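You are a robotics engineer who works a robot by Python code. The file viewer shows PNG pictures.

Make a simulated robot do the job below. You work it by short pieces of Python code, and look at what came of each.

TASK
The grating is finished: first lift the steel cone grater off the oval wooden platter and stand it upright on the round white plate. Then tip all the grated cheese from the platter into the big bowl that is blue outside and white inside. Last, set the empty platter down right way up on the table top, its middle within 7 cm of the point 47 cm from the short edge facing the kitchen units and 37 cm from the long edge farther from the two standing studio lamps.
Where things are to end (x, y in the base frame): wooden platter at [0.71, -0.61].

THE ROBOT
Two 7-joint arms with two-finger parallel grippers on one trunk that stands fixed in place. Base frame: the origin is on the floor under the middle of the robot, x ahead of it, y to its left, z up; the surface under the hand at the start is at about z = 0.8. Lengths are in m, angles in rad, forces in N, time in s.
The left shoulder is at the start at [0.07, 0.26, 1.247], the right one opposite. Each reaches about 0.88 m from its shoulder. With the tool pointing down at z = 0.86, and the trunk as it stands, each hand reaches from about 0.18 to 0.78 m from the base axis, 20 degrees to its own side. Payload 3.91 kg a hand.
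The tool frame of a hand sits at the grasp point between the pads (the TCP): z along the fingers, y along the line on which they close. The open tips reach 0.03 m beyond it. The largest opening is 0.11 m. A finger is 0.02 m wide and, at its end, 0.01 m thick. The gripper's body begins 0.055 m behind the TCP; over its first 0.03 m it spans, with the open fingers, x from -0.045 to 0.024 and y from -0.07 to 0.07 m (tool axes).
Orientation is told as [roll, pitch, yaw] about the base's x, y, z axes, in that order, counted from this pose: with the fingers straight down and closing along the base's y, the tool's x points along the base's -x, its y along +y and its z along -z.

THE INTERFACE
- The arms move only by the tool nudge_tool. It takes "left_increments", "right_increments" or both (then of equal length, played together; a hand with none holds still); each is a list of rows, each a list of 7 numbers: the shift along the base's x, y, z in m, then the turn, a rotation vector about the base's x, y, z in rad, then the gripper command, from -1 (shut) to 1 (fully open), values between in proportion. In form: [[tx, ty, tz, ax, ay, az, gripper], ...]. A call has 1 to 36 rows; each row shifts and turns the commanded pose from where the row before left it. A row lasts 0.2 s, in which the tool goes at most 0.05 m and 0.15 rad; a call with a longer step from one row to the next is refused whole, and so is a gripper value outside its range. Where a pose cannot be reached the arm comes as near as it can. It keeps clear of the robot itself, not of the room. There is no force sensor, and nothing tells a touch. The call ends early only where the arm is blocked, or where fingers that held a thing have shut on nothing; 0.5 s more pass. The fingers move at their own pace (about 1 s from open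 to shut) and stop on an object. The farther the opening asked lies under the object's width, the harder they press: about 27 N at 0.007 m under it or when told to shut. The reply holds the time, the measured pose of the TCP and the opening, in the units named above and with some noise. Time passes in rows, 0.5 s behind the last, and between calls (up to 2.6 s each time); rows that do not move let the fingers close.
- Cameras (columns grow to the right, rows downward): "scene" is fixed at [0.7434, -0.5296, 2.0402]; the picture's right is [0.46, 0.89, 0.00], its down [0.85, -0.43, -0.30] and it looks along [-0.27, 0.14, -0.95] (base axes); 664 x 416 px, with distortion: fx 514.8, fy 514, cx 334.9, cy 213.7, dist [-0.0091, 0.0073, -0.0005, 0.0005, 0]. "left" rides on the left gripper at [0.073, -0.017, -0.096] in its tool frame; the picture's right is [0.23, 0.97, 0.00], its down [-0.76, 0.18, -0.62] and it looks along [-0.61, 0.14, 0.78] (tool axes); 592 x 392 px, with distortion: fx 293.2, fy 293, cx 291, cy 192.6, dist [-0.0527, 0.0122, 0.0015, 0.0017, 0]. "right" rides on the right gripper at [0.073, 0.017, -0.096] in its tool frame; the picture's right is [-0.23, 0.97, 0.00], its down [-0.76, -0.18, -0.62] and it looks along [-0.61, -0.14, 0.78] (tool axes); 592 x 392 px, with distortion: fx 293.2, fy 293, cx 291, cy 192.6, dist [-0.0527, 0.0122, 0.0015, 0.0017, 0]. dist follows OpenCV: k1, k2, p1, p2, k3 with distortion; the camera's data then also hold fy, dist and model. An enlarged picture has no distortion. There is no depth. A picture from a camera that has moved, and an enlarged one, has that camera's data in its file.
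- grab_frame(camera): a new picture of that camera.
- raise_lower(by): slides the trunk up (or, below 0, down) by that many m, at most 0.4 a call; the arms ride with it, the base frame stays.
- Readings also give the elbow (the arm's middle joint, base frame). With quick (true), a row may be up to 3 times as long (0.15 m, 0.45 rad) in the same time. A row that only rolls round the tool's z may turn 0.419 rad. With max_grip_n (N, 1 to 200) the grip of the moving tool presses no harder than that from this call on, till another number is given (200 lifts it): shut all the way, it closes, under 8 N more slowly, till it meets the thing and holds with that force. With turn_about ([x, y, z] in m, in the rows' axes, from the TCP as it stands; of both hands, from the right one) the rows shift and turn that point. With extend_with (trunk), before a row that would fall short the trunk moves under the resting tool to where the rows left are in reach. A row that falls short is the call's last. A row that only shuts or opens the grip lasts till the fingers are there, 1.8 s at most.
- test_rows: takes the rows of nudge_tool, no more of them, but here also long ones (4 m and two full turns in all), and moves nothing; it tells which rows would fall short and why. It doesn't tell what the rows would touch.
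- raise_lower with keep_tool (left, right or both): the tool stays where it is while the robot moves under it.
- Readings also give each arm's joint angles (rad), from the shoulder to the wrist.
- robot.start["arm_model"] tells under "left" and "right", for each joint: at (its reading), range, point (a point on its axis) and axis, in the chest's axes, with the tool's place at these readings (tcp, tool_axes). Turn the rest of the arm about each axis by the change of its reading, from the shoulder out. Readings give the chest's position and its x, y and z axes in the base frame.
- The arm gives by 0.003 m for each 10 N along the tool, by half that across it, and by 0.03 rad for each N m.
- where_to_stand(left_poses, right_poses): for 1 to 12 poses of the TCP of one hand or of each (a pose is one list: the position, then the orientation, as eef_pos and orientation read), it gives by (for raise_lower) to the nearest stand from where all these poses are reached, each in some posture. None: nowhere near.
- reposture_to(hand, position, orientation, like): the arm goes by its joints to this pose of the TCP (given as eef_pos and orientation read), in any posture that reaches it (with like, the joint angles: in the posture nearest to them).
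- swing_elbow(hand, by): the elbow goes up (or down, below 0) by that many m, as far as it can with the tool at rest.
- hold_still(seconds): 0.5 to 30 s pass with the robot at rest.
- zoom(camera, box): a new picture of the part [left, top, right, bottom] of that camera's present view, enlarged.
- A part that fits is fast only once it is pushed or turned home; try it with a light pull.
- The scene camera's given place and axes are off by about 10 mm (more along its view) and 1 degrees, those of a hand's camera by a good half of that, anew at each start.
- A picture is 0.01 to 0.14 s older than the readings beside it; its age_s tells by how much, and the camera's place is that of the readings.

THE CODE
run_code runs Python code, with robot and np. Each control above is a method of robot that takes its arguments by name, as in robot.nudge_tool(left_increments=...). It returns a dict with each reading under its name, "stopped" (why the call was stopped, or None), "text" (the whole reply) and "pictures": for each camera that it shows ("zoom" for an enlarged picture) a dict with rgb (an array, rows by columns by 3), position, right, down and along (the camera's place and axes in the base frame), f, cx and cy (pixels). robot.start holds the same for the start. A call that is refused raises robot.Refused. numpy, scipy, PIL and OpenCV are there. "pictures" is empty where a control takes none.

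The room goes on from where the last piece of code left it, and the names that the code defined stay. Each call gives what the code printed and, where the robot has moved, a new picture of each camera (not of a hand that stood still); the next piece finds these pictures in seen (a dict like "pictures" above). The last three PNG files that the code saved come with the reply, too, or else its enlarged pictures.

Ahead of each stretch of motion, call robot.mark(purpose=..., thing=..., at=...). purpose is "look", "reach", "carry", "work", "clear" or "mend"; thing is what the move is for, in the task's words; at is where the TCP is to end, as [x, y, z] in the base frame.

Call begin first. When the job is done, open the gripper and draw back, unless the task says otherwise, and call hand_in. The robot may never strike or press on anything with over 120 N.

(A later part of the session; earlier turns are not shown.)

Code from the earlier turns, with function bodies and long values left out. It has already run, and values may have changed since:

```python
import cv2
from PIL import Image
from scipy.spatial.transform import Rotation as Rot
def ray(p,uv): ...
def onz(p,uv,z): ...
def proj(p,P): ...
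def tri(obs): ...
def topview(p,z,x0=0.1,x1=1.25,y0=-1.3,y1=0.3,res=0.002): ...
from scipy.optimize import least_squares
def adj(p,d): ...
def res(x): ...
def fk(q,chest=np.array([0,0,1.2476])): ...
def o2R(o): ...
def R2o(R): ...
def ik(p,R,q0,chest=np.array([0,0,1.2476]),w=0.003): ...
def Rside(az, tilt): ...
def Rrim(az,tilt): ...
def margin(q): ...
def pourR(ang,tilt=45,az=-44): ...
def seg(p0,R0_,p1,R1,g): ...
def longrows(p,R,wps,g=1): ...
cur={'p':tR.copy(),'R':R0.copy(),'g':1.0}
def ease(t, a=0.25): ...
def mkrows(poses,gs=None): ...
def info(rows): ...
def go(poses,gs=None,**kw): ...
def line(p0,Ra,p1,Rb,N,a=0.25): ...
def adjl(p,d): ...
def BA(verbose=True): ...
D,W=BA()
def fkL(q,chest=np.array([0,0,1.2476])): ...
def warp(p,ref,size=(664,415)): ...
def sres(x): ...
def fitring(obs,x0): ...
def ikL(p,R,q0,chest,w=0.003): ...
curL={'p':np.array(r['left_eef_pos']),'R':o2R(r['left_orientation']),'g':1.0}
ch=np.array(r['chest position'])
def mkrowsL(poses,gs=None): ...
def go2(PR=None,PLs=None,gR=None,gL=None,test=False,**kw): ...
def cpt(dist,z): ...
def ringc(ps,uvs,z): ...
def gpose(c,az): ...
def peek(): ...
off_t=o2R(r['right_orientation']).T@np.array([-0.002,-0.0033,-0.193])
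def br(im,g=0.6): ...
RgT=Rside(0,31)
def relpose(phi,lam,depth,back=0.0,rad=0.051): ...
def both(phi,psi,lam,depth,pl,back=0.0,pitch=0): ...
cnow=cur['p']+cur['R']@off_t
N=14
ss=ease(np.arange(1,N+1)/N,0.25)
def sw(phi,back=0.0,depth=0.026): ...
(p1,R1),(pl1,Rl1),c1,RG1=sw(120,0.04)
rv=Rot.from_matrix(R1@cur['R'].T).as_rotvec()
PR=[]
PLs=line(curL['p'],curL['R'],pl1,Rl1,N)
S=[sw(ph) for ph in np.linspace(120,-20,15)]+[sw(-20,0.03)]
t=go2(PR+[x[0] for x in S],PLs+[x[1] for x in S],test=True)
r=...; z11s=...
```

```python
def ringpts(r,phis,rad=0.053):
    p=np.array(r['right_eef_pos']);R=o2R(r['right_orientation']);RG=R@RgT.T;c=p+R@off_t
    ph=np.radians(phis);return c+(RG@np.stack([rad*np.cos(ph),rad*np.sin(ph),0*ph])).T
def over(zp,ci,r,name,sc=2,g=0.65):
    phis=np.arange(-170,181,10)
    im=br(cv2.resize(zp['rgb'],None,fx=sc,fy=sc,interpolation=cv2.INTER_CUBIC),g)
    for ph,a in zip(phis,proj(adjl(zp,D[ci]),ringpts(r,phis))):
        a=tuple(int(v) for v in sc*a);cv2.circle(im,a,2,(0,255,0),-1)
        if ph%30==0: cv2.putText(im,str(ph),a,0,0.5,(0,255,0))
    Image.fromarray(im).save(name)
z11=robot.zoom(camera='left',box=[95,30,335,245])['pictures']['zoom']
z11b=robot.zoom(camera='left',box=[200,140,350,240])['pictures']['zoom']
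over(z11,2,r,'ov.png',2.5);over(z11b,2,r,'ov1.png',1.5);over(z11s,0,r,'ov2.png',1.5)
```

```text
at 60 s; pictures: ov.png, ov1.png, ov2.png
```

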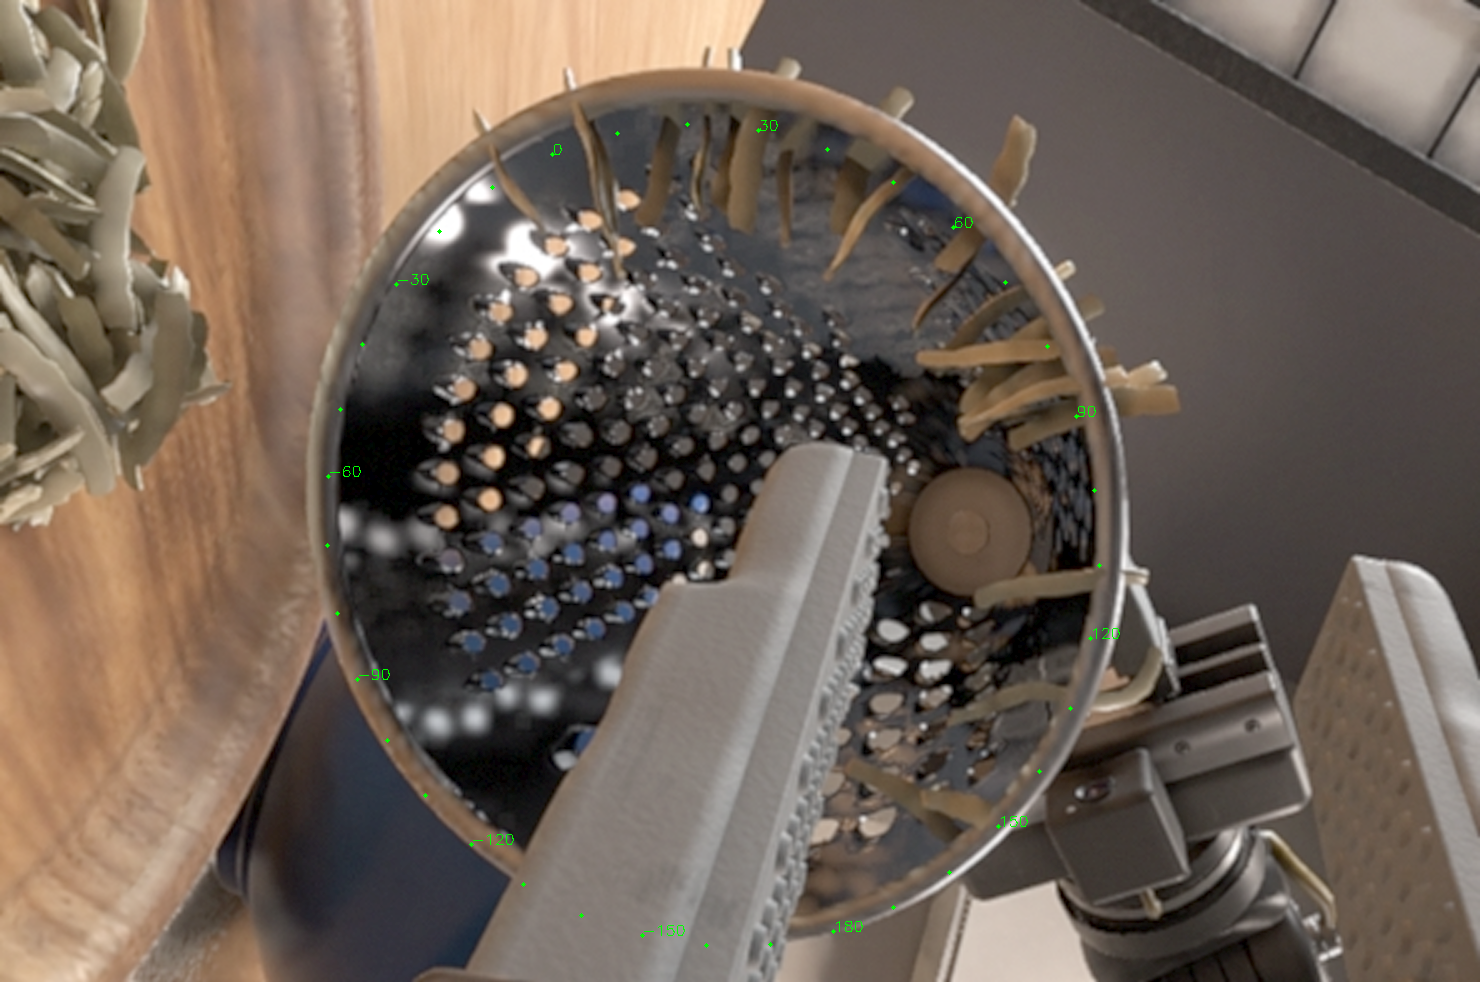

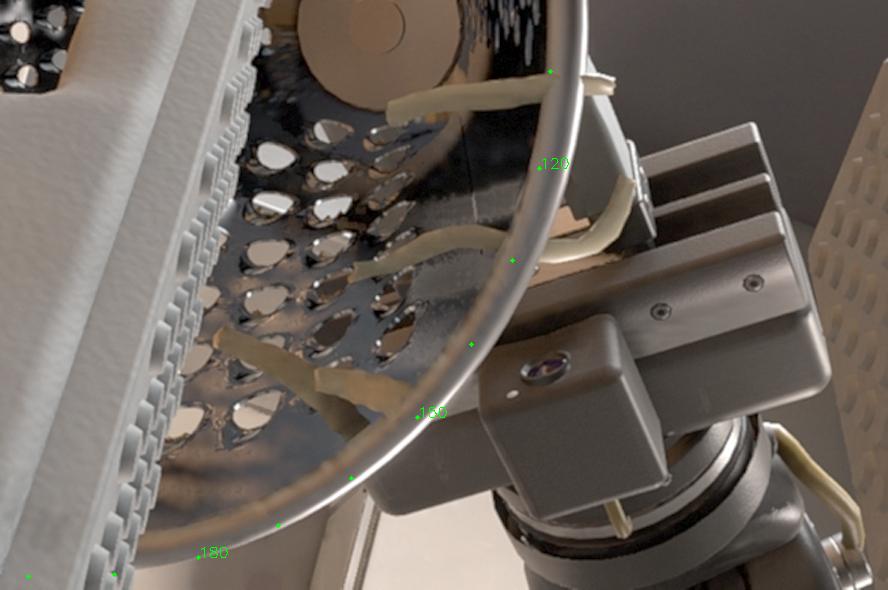

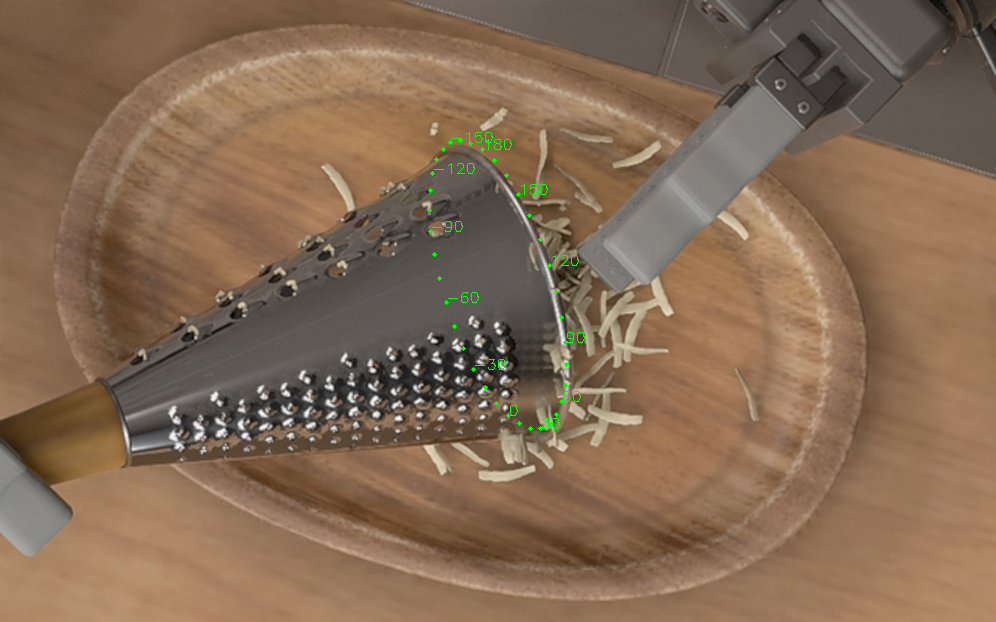

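```python
cur['p']=cur['p']+[0.0023,-0.005,0.0005]
def sw(phi,back=0.0,depth=0.027):
    zz=np.interp(phi,[-20,40,120],[0.94,0.945,0.965])
    return both(phi,8+(phi+20)*0.5,27,depth,[0.532,np.interp(phi,[-20,120],[-0.378,-0.387]),zz],back)
S=[sw(ph,b) for ph,b in [(124,0.043),(133,0.041),(143,0.037),(151,0.029),(156,0.018),(158,0.007),(158,0)]]
S2=[sw(ph) for ph in np.linspace(150,-20,18)]+[sw(-20,0.03)]
print([round(x[2][2]-0.055*np.hypot(*x[3][:2,2]),3) for x in S],S[-1][0][0],S[-1][0][1][:,2])
t=go2([x[0] for x in S+S2],[x[1] for x in S+S2],test=True)
if t.startswith('every'):
    S+=[S[-1]]*3
    r=go2([x[0] for x in S],[x[1] for x in S],None,[-0.15]*7+[-0.35,-0.55,-0.765])
    a=robot.zoom(camera='left',box=[100,50,430,290])['pictures']['zoom']
    b=robot.zoom(camera='scene',box=[235,225,395,325])['pictures']['zoom']
```

```text
[np.float64(0.868), np.float64(0.865), np.float64(0.862), np.float64(0.861), np.float64(0.86), np.float64(0.861), np.float64(0.861)] [ 0.5067 -0.5871  0.9529] [ 0.466   0.2862 -0.8372]
[(26, np.float64(0.03), np.float64(0.1083)), (26, np.float64(0.0026), np.float64(0.0873))] every row is in reach
stopped: None t 63.1 chest [0.0005, -0.0012, 1.0778]
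right [0.5061, -0.5863, 0.9538] err [-0.0006  0.0008  0.0009] rerr [ 0.0022  0.0034 -0.    ] w 0.0252 q [2.381, 1.389, -2.187, 1.525, -1.216, 0.356, 0.215] elbow [0.1444, -0.628, 1.1303]
left [0.5306, -0.388, 0.9632] err [-0.0014 -0.001  -0.0018] rerr [0.0023 0.002  0.0038] w 0.0134 q [1.203, -0.375, -1.429, 1.056, -0.002, -0.155, -0.559] elbow [0.3918, 0.0926, 0.9574]
at 64 s; pictures: scene, right, left, 128_zoom.png, 129_zoom.png
```

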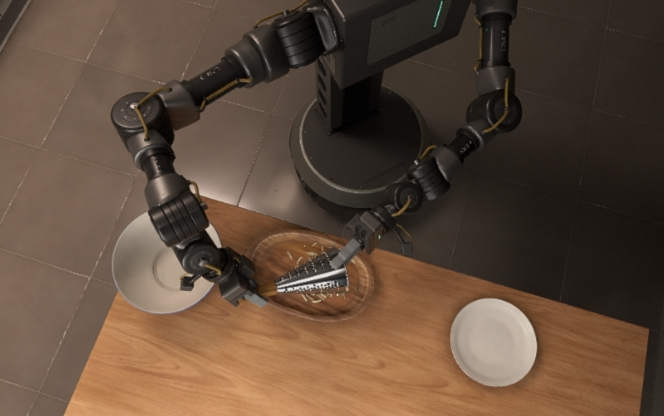

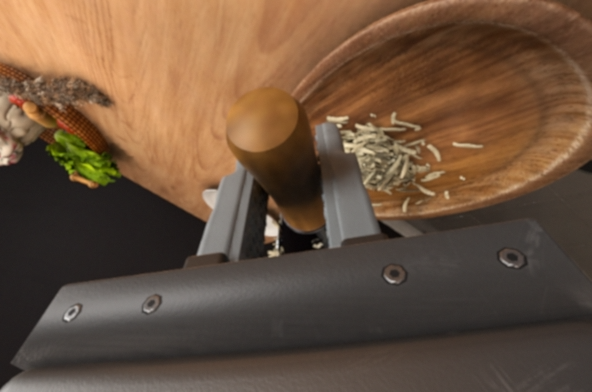

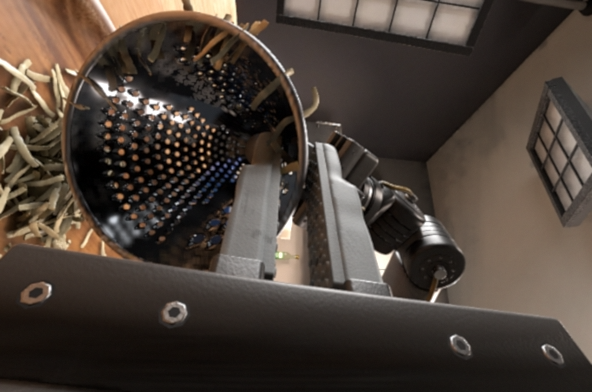

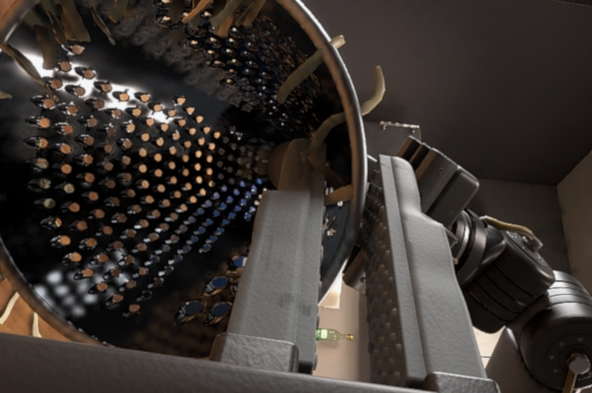

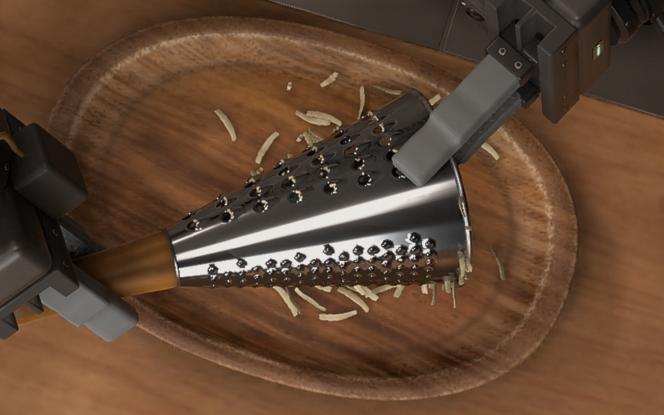

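```python
S=[sw(ph) for ph in 158-58*ease(np.arange(1,9)/8,0.25)]
r=go2([x[0] for x in S],[x[1] for x in S])
a=robot.zoom(camera='left',box=[130,50,430,250])['pictures']['zoom']
b=robot.zoom(camera='scene',box=[235,225,395,325])['pictures']['zoom']
Image.fromarray(br(cv2.resize(a['rgb'],None,fx=1.6,fy=1.6,interpolation=cv2.INTER_CUBIC))).save('a.png');Image.fromarray(b['rgb']).save('b.png')
```

```text
stopped: None t 69.4 chest [-0.0008, -0.002, 1.077]
right [0.5084, -0.5828, 0.9943] err [-0.0013 -0.0001 -0.0003] rerr [-0.0041  0.0011  0.0012] w 0.0252 q [2.45, 1.614, -2.086, 1.737, -1.033, 0.192, -0.234] elbow [0.0851, -0.6396, 1.079]
left [0.5315, -0.3878, 0.9592] err [-0.0005 -0.0021 -0.0008] rerr [0.0025 0.0008 0.0024] w 0.0131 q [1.121, -0.386, -1.306, 1.054, -0.075, -0.152, -0.201] elbow [0.3789, 0.0917, 0.9374]
at 70 s; pictures: scene, right, left, a.png, b.png
```

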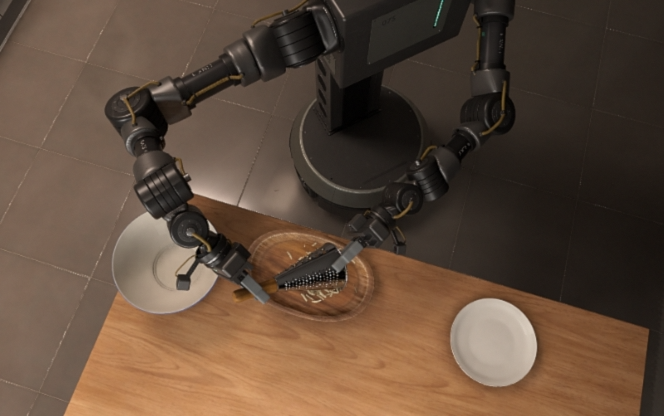

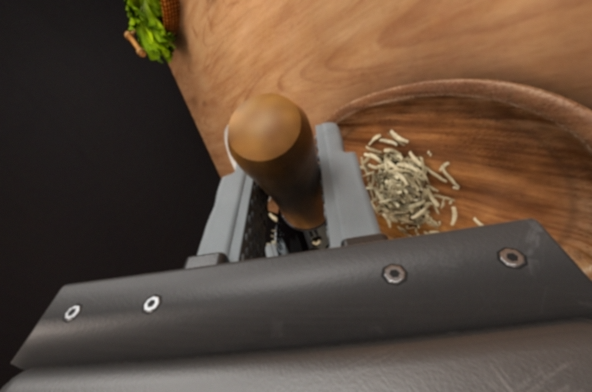

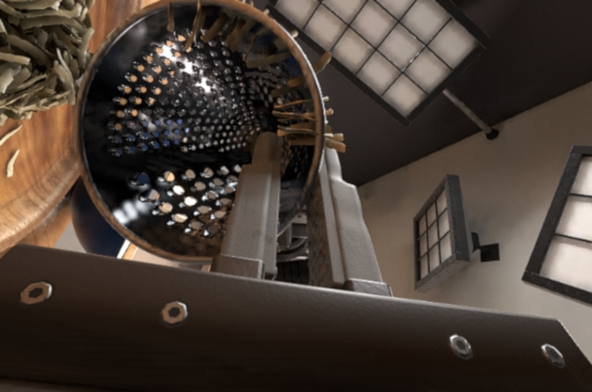

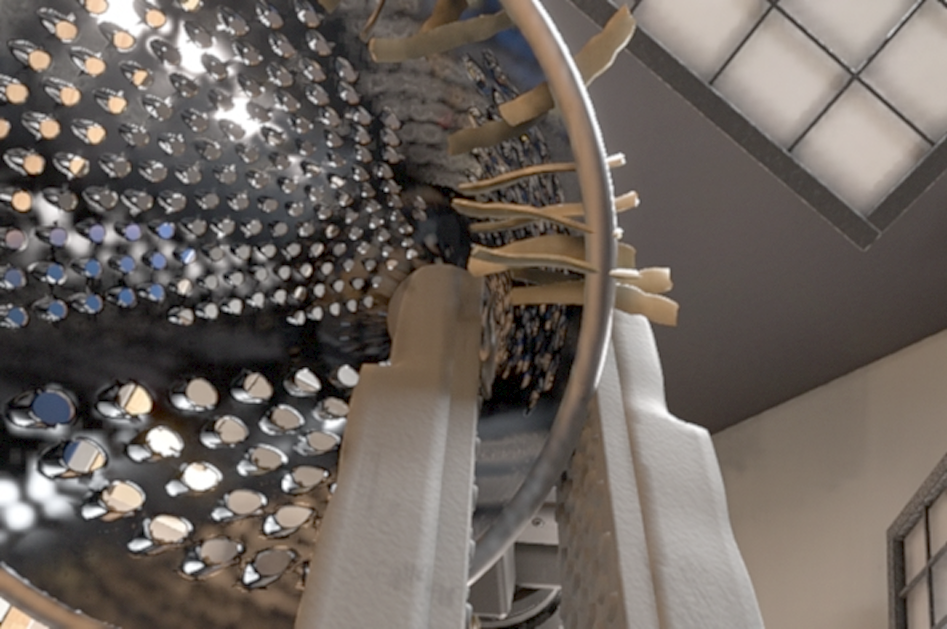

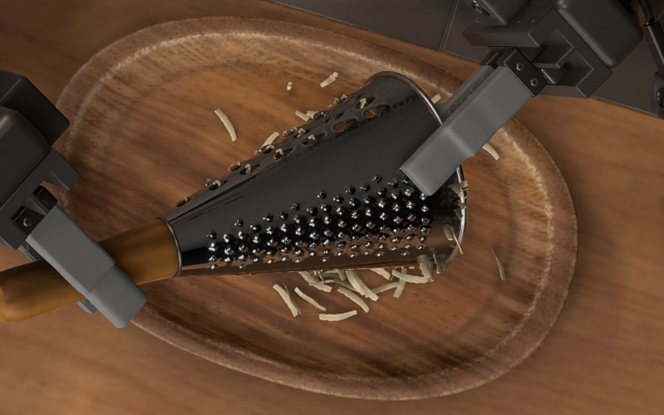

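```python
RgT=Rside(0,34);off_t=RgT.T@np.array([0.0005,-0.003,-0.1935])
a=robot.zoom(camera='left',box=[60,0,400,280])['pictures']['zoom']
over(a,2,r,'ov.png',2.5);over(b,0,r,'ov2.png',1.5)
c=robot.zoom(camera='right',box=[330,70,592,245])['pictures']['zoom'];Image.fromarray(c['rgb']).save('c.png')
```

```text
at 72 s; pictures: ov.png, ov2.png, c.png
```

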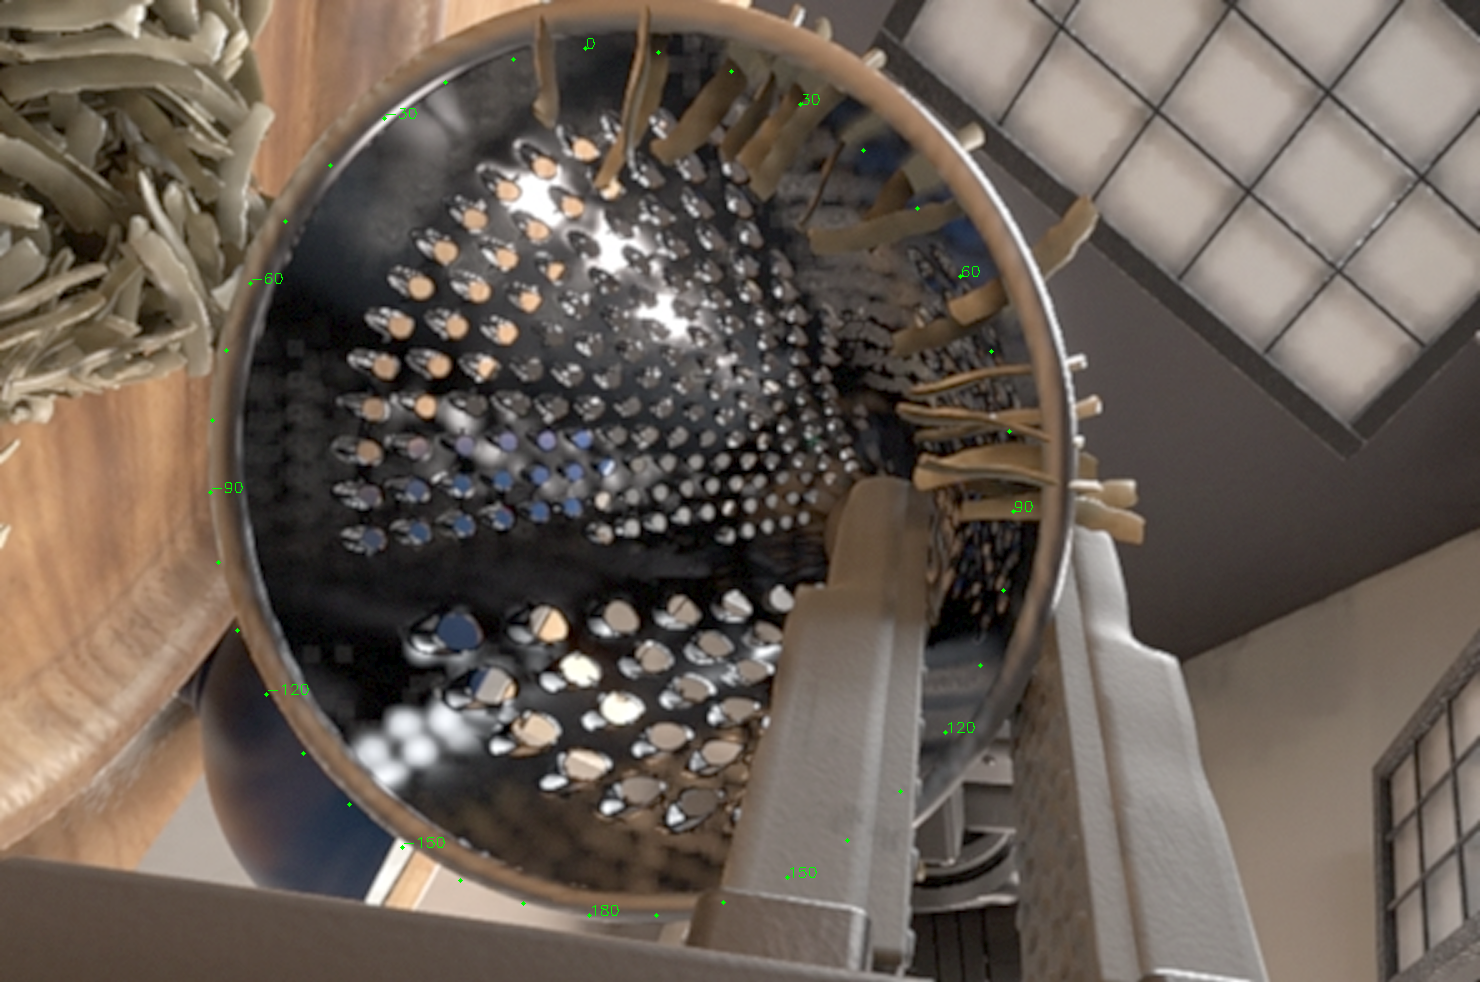

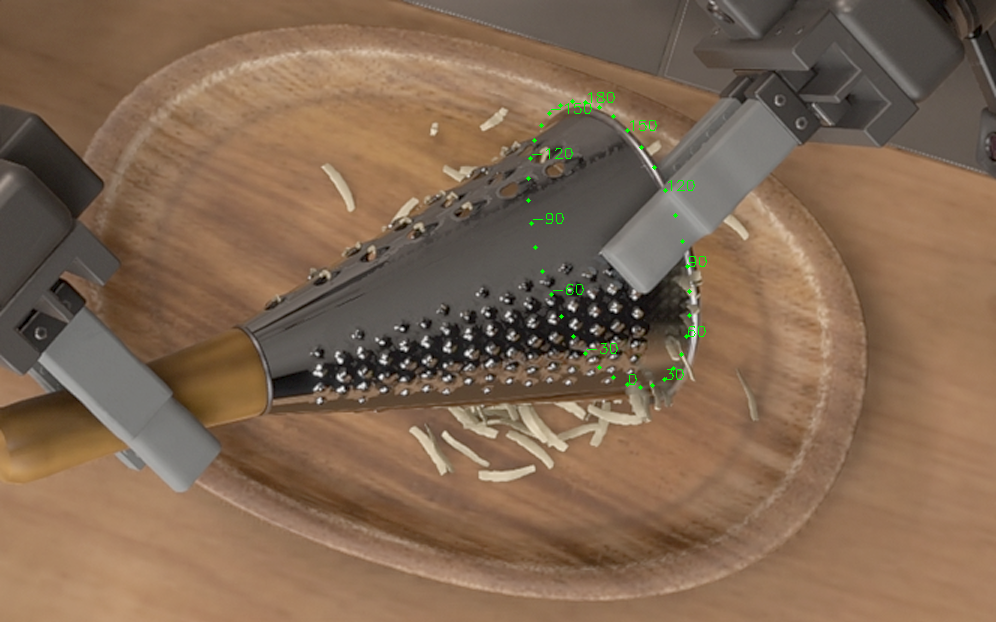

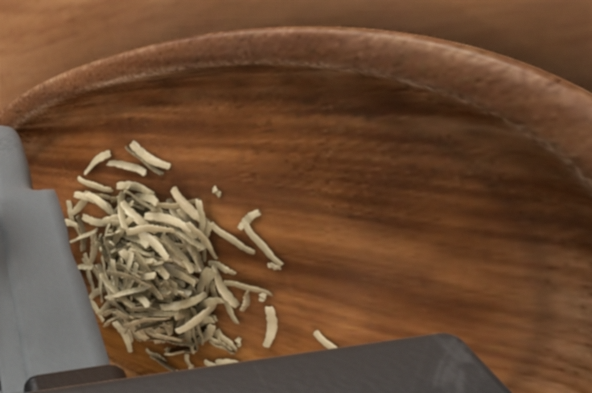

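```python
def sw(phi,back=0.0,depth=0.023):
    zz=np.interp(phi,[-20,40,120],[0.94,0.945,0.965])
    return both(phi,8+(phi+20)*0.5,27,depth,[0.532,np.interp(phi,[-20,120],[-0.378,-0.387]),zz],back)
def blend(P,p0,R0_,n):
    # ease the jump between the present command and the planned start out over n rows
    dp=cur['p']-p0;dr=Rot.from_matrix(cur['R']@R0_.T).as_rotvec()
    return [(p+dp*max(0,1-(i+1)/n),Rot.from_rotvec(dr*max(0,1-(i+1)/n)).as_matrix()@R) for i,(p,R) in enumerate(P)]
S=[sw(ph) for ph in 100-58*ease(np.arange(1,11)/10,0.2)]
r=go2(blend([x[0] for x in S],*sw(100)[0],4),[x[1] for x in S])
a=robot.zoom(camera='left',box=[60,0,400,280])['pictures']['zoom']
b=robot.zoom(camera='scene',box=[235,215,411,325])['pictures']['zoom']
over(a,2,r,'ov.png',2);over(b,0,r,'ov2.png',1.5)
```

```text
stopped: None t 74.2 chest [0.0009, -0.0007, 1.0757]
right [0.5315, -0.574, 1.0168] err [-0.0009  0.0011 -0.0002] rerr [-0.0257  0.0052  0.0006] w 0.0259 q [2.339, 1.566, -2.176, 1.499, -0.66, 0.705, -0.763] elbow [0.1011, -0.636, 1.0807]
left [0.5326, -0.3827, 0.9453] err [ 0.0006 -0.0007 -0.0002] rerr [-0.0052 -0.0049  0.0044] w 0.0148 q [1.093, -0.375, -1.316, 1.051, -0.052, -0.129, 0.281] elbow [0.3767, 0.0942, 0.9252]
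at 75 s; pictures: scene, right, left, ov.png, ov2.png
```

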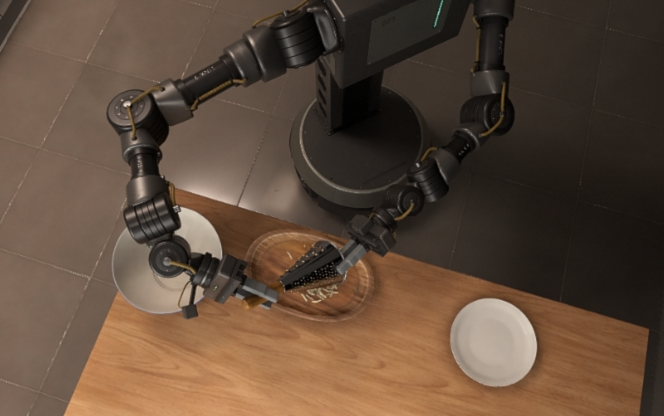

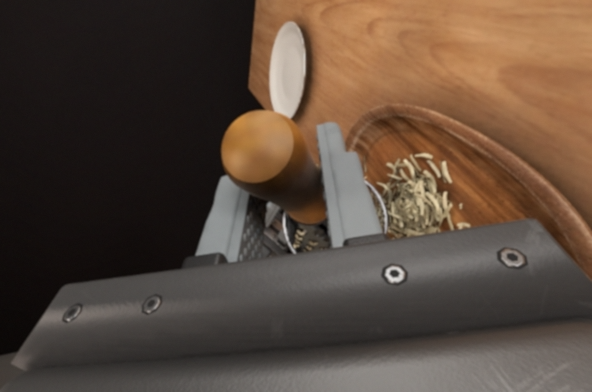

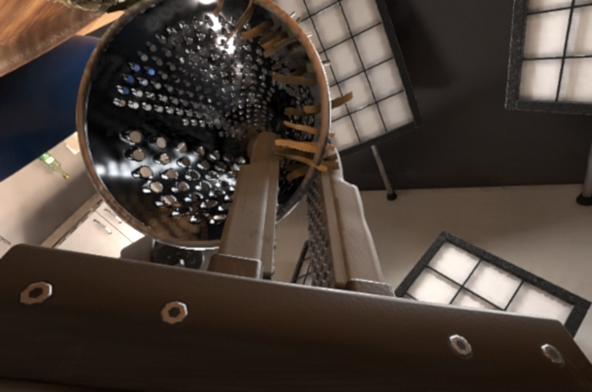

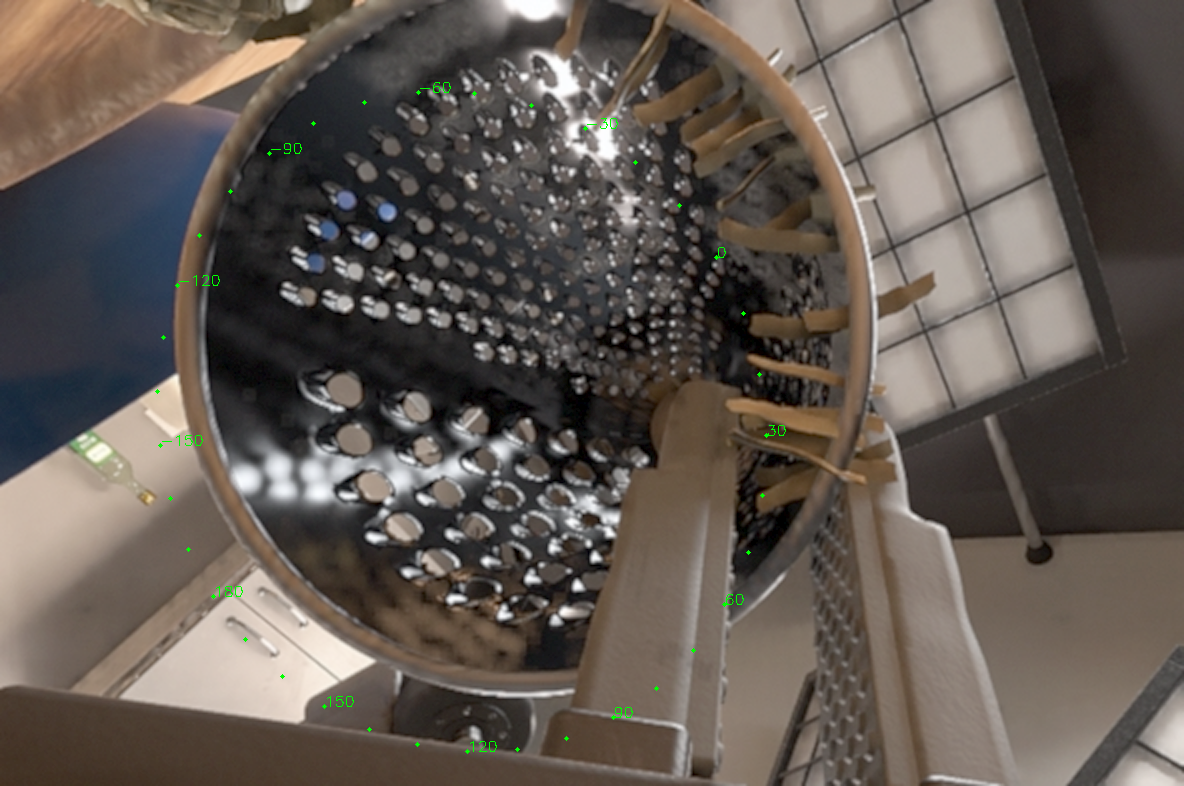

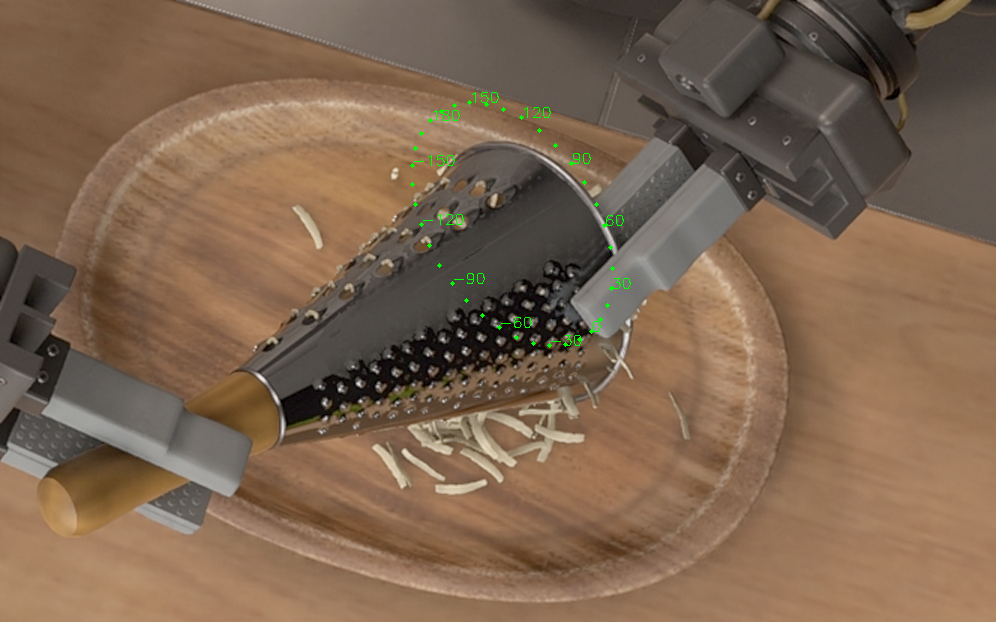

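```python
V12=dict(seen);r12=r
def fitgr(rings,points,c0,ax0):
    def frame(x):
        ax=Rot.from_rotvec(x[3:6]).apply(ax0);a1=np.cross(ax,[0.3,0.2,1]);a1/=np.linalg.norm(a1);return x[:3],ax,a1,np.cross(ax,a1)
    th=np.linspace(0,2*np.pi,721)
    def f(x):
        c,ax,a1,a2=frame(x);Q=c+0.053*(np.outer(np.cos(th),a1)+np.outer(np.sin(th),a2));rr=[0.01*x[3:6]@ax0]
        for ci,p,uvs in rings:
            pp=adjl(p,D[ci]);o=pp['position']
            for v in ray(pp,uvs):
                W_=np.cross(Q-o,v);k=np.argmin(np.linalg.norm(W_,axis=1));t=Q[(k+1)%720]-Q[k];nn=np.cross(t,v);nn/=np.linalg.norm(nn);rr.append((Q[k]-o)@nn)
        for ci,p,uv,h in points:
            pp=adjl(p,D[ci]);rr+=list(np.cross(c+h*ax-pp['position'],ray(pp,uv)[0]))
        return np.array(rr)
    s=least_squares(f,[*c0,0,0,0],diff_step=1e-4,x_scale=0.01);c,ax,_,_=frame(s.x);print('rms',s.fun.std().round(4));return c,ax
p=np.array(r['right_eef_pos']);R=o2R(r['right_orientation'])
c,ax=fitgr([(2,a,np.array([(188,320),(235,130),(340,20),(235,510),(370,645),(520,683),(760,590),(845,450),(865,290),(820,130),(700,10)])/2),
 (0,b,np.array([(500,145),(550,162),(598,215),(628,335),(618,372),(590,397)])/1.5)],
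 [(0,b,np.array((58,506))/1.5,0.237),(1,V12['right'],(257,145),0.237)],p+R@off_t,(R@RgT.T)[:,2])
print(c,ax,'in tool',R.T@(c-p),R.T@ax,'tcp from axis',np.linalg.norm(np.cross(p-c,ax)),(p-c)@ax)
print('tilt',np.degrees(np.arctan2(-(R.T@ax)[2],(R.T@ax)[0])))
pl_=np.array(r['left_eef_pos']);Rl=o2R(r['left_orientation']);tip=pl_+0.03*Rl[:,2]
v=tip-c;print('tip h',v@ax,'rad',np.linalg.norm(np.cross(v,ax)),'axis in left',Rl.T@ax)
```

```text
rms 0.0011
[ 0.5162 -0.4122  0.9056] [ 0.0896 -0.8249  0.5581] in tool [-0.1502  0.0102  0.1268] [ 0.7709 -0.0443 -0.6354] tcp from axis 0.002757679885765513 0.19686857538572575
tilt 39.49809368468929
tip h 0.023707629606854613 rad 0.041192121303254295 axis in left [-0.538   0.215   0.8151]
at 75 s; pictures: none, as the robot has not moved
```

```python
dirn=ax+0.25*Rl[:,2];dirn/=np.linalg.norm(dirn)
r=go2(line(cur['p'],cur['R'],cur['p']+0.038*dirn,cur['R'],8,0.3))
def snap(lb=[60,0,400,280],sb=[225,215,401,325]):
    a=robot.zoom(camera='left',box=lb)['pictures']['zoom']
    b=robot.zoom(camera='scene',box=sb)['pictures']['zoom']
    Image.fromarray(br(cv2.resize(a['rgb'],None,fx=2,fy=2,interpolation=cv2.INTER_CUBIC),0.65)).save('a.png');Image.fromarray(br(cv2.resize(b['rgb'],None,fx=1.5,fy=1.5,interpolation=cv2.INTER_CUBIC),0.8)).save('b.png')
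    return a,b
a,b=snap()
```

```text
stopped: stopped in row 6 (left hand): the held thing left the tool; the commanded pose is now the measured one t 79.8 chest [0.0011, -0.0009, 1.0757]
right [0.5357, -0.5991, 1.0321] err [-0.0019  0.0093 -0.0025] rerr [-0.0017  0.0004  0.0023] w 0.0252 q [2.334, 1.524, -2.161, 1.375, -0.684, 0.805, -0.791] elbow [0.1133, -0.6375, 1.0933]
at 81 s; pictures: scene, right, a.png, b.png
```

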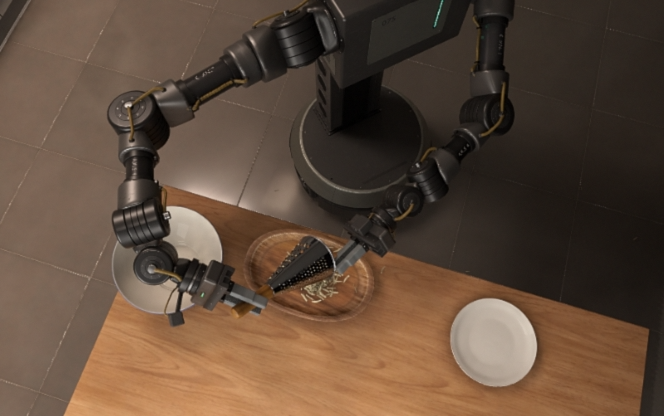

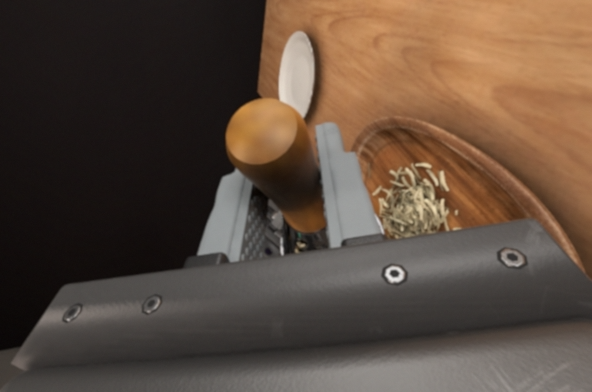

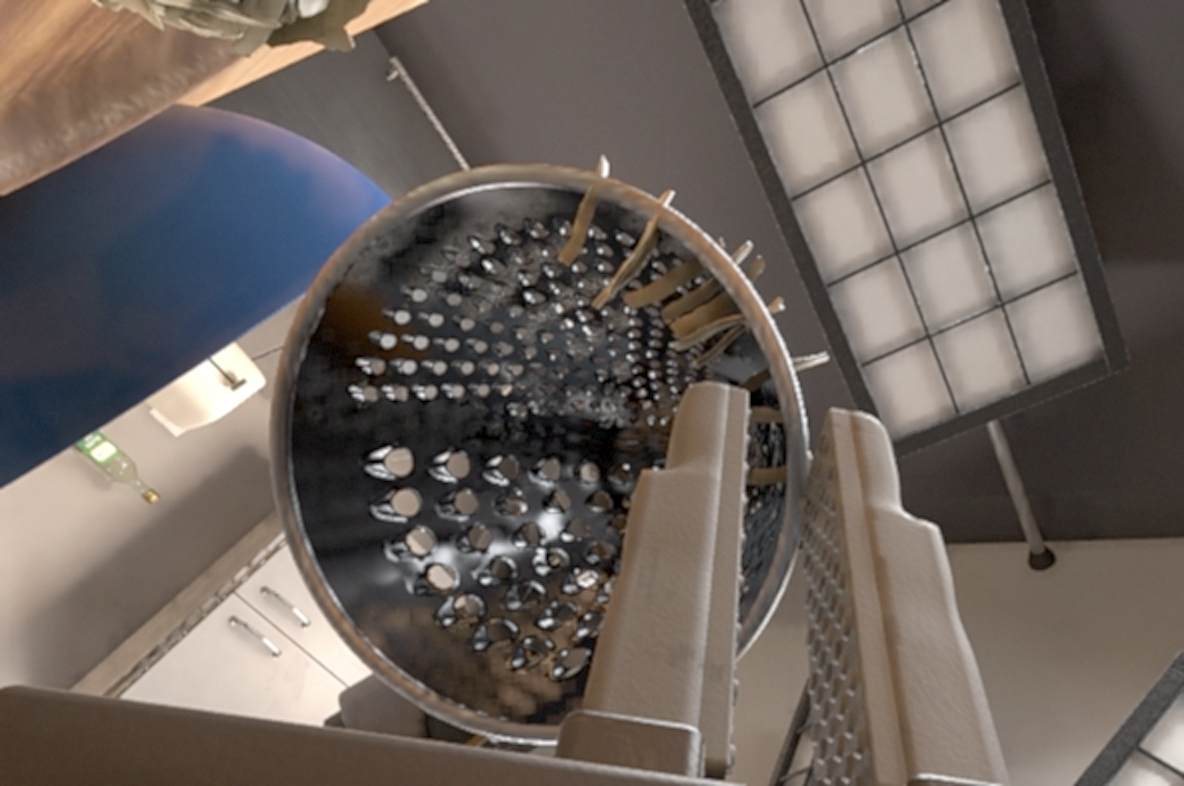

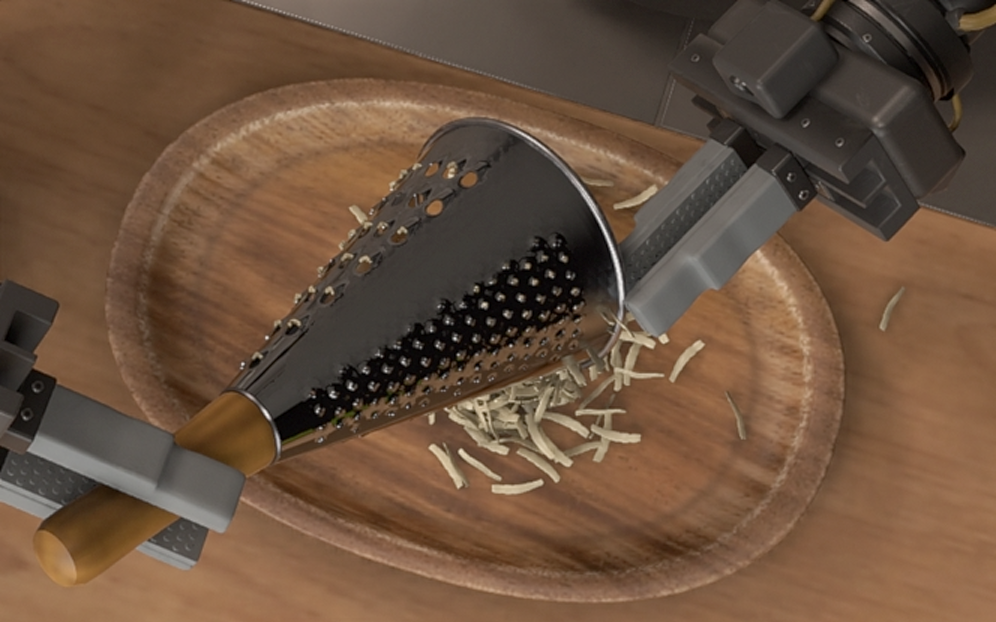

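```python
V13=dict(seen);r13=r;a13,b13=a,b
c1_=robot.zoom(camera='scene',box=[300,200,600,400])['pictures']['zoom']
c2_=robot.zoom(camera='right',box=[240,0,592,245])['pictures']['zoom']
c3_=robot.grab_frame(camera='left')['pictures']['left'];Image.fromarray(c1_['rgb']).save('a.png');Image.fromarray(c2_['rgb']).save('b.png');Image.fromarray(c3_['rgb']).save('c.png')
print(r['text'])
```

```text
time_s: 79.8
left_eef_pos: [0.5334, -0.3827, 0.9437]
left_orientation: [1.571, -0.891, -2.825]
left_grip_width: 0.0125
left_joint angles: [1.093, -0.377, -1.314, 1.045, -0.061, -0.127, 0.286]
left_elbow: [0.3767, 0.0942, 0.9252]
right_eef_pos: [0.5357, -0.5991, 1.0321]
right_orientation: [-1.198, 0.379, 2.428]
right_grip_width: 0.0252
right_joint angles: [2.334, 1.524, -2.161, 1.375, -0.684, 0.805, -0.791]
right_elbow: [0.1133, -0.6375, 1.0933]
right joints allow a turn about the tool's z of: [3.84, -2.269]
trunk travel left (down, up): [-0.587, 0.353]
chest position: [0.0011, -0.0009, 1.0757]
chest axes: [[1.0, 0.0, -0.0004], [0.0, 1.0, 0.0007], [0.0004, -0.0007, 1.0]]
stopped in row 6 (left hand): the held thing left the tool; the commanded pose is now the measured one
at 82 s; pictures: a.png, b.png, c.png
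```

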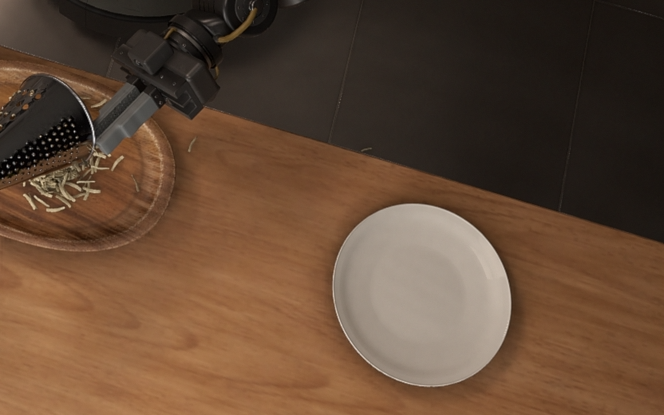

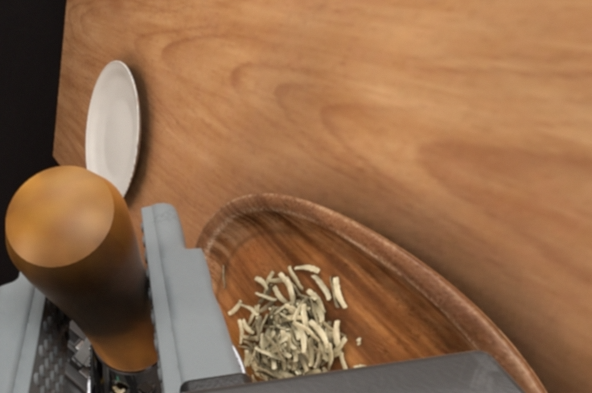

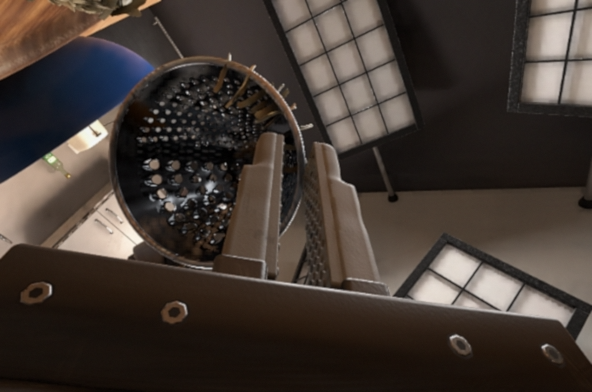

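```python
ims=[]
for box in ([330,130,500,260],[494,130,664,260],[330,250,500,380],[494,250,664,380]):
    ims.append(robot.zoom(camera='scene',box=box)['pictures']['zoom']['rgb'])
Image.fromarray(br(np.vstack([np.hstack(ims[:2]),np.hstack(ims[2:])]),0.6)).save('a.png')
ims=[]
for box in ([160,60,330,190],[330,20,500,150],[160,180,330,310],[160,286,330,416]):
    ims.append(robot.zoom(camera='scene',box=box)['pictures']['zoom']['rgb'])
Image.fromarray(br(np.vstack([np.hstack(ims[:2]),np.hstack(ims[2:])]),0.7)).save('b.png')
a=robot.zoom(camera='left',box=[200,45,350,185])['pictures']['zoom']
Image.fromarray(br(cv2.resize(a['rgb'],None,fx=2,fy=2,interpolation=cv2.INTER_CUBIC),0.55)).save('c.png')
```

```text
at 82 s; pictures: a.png, b.png, c.png
```

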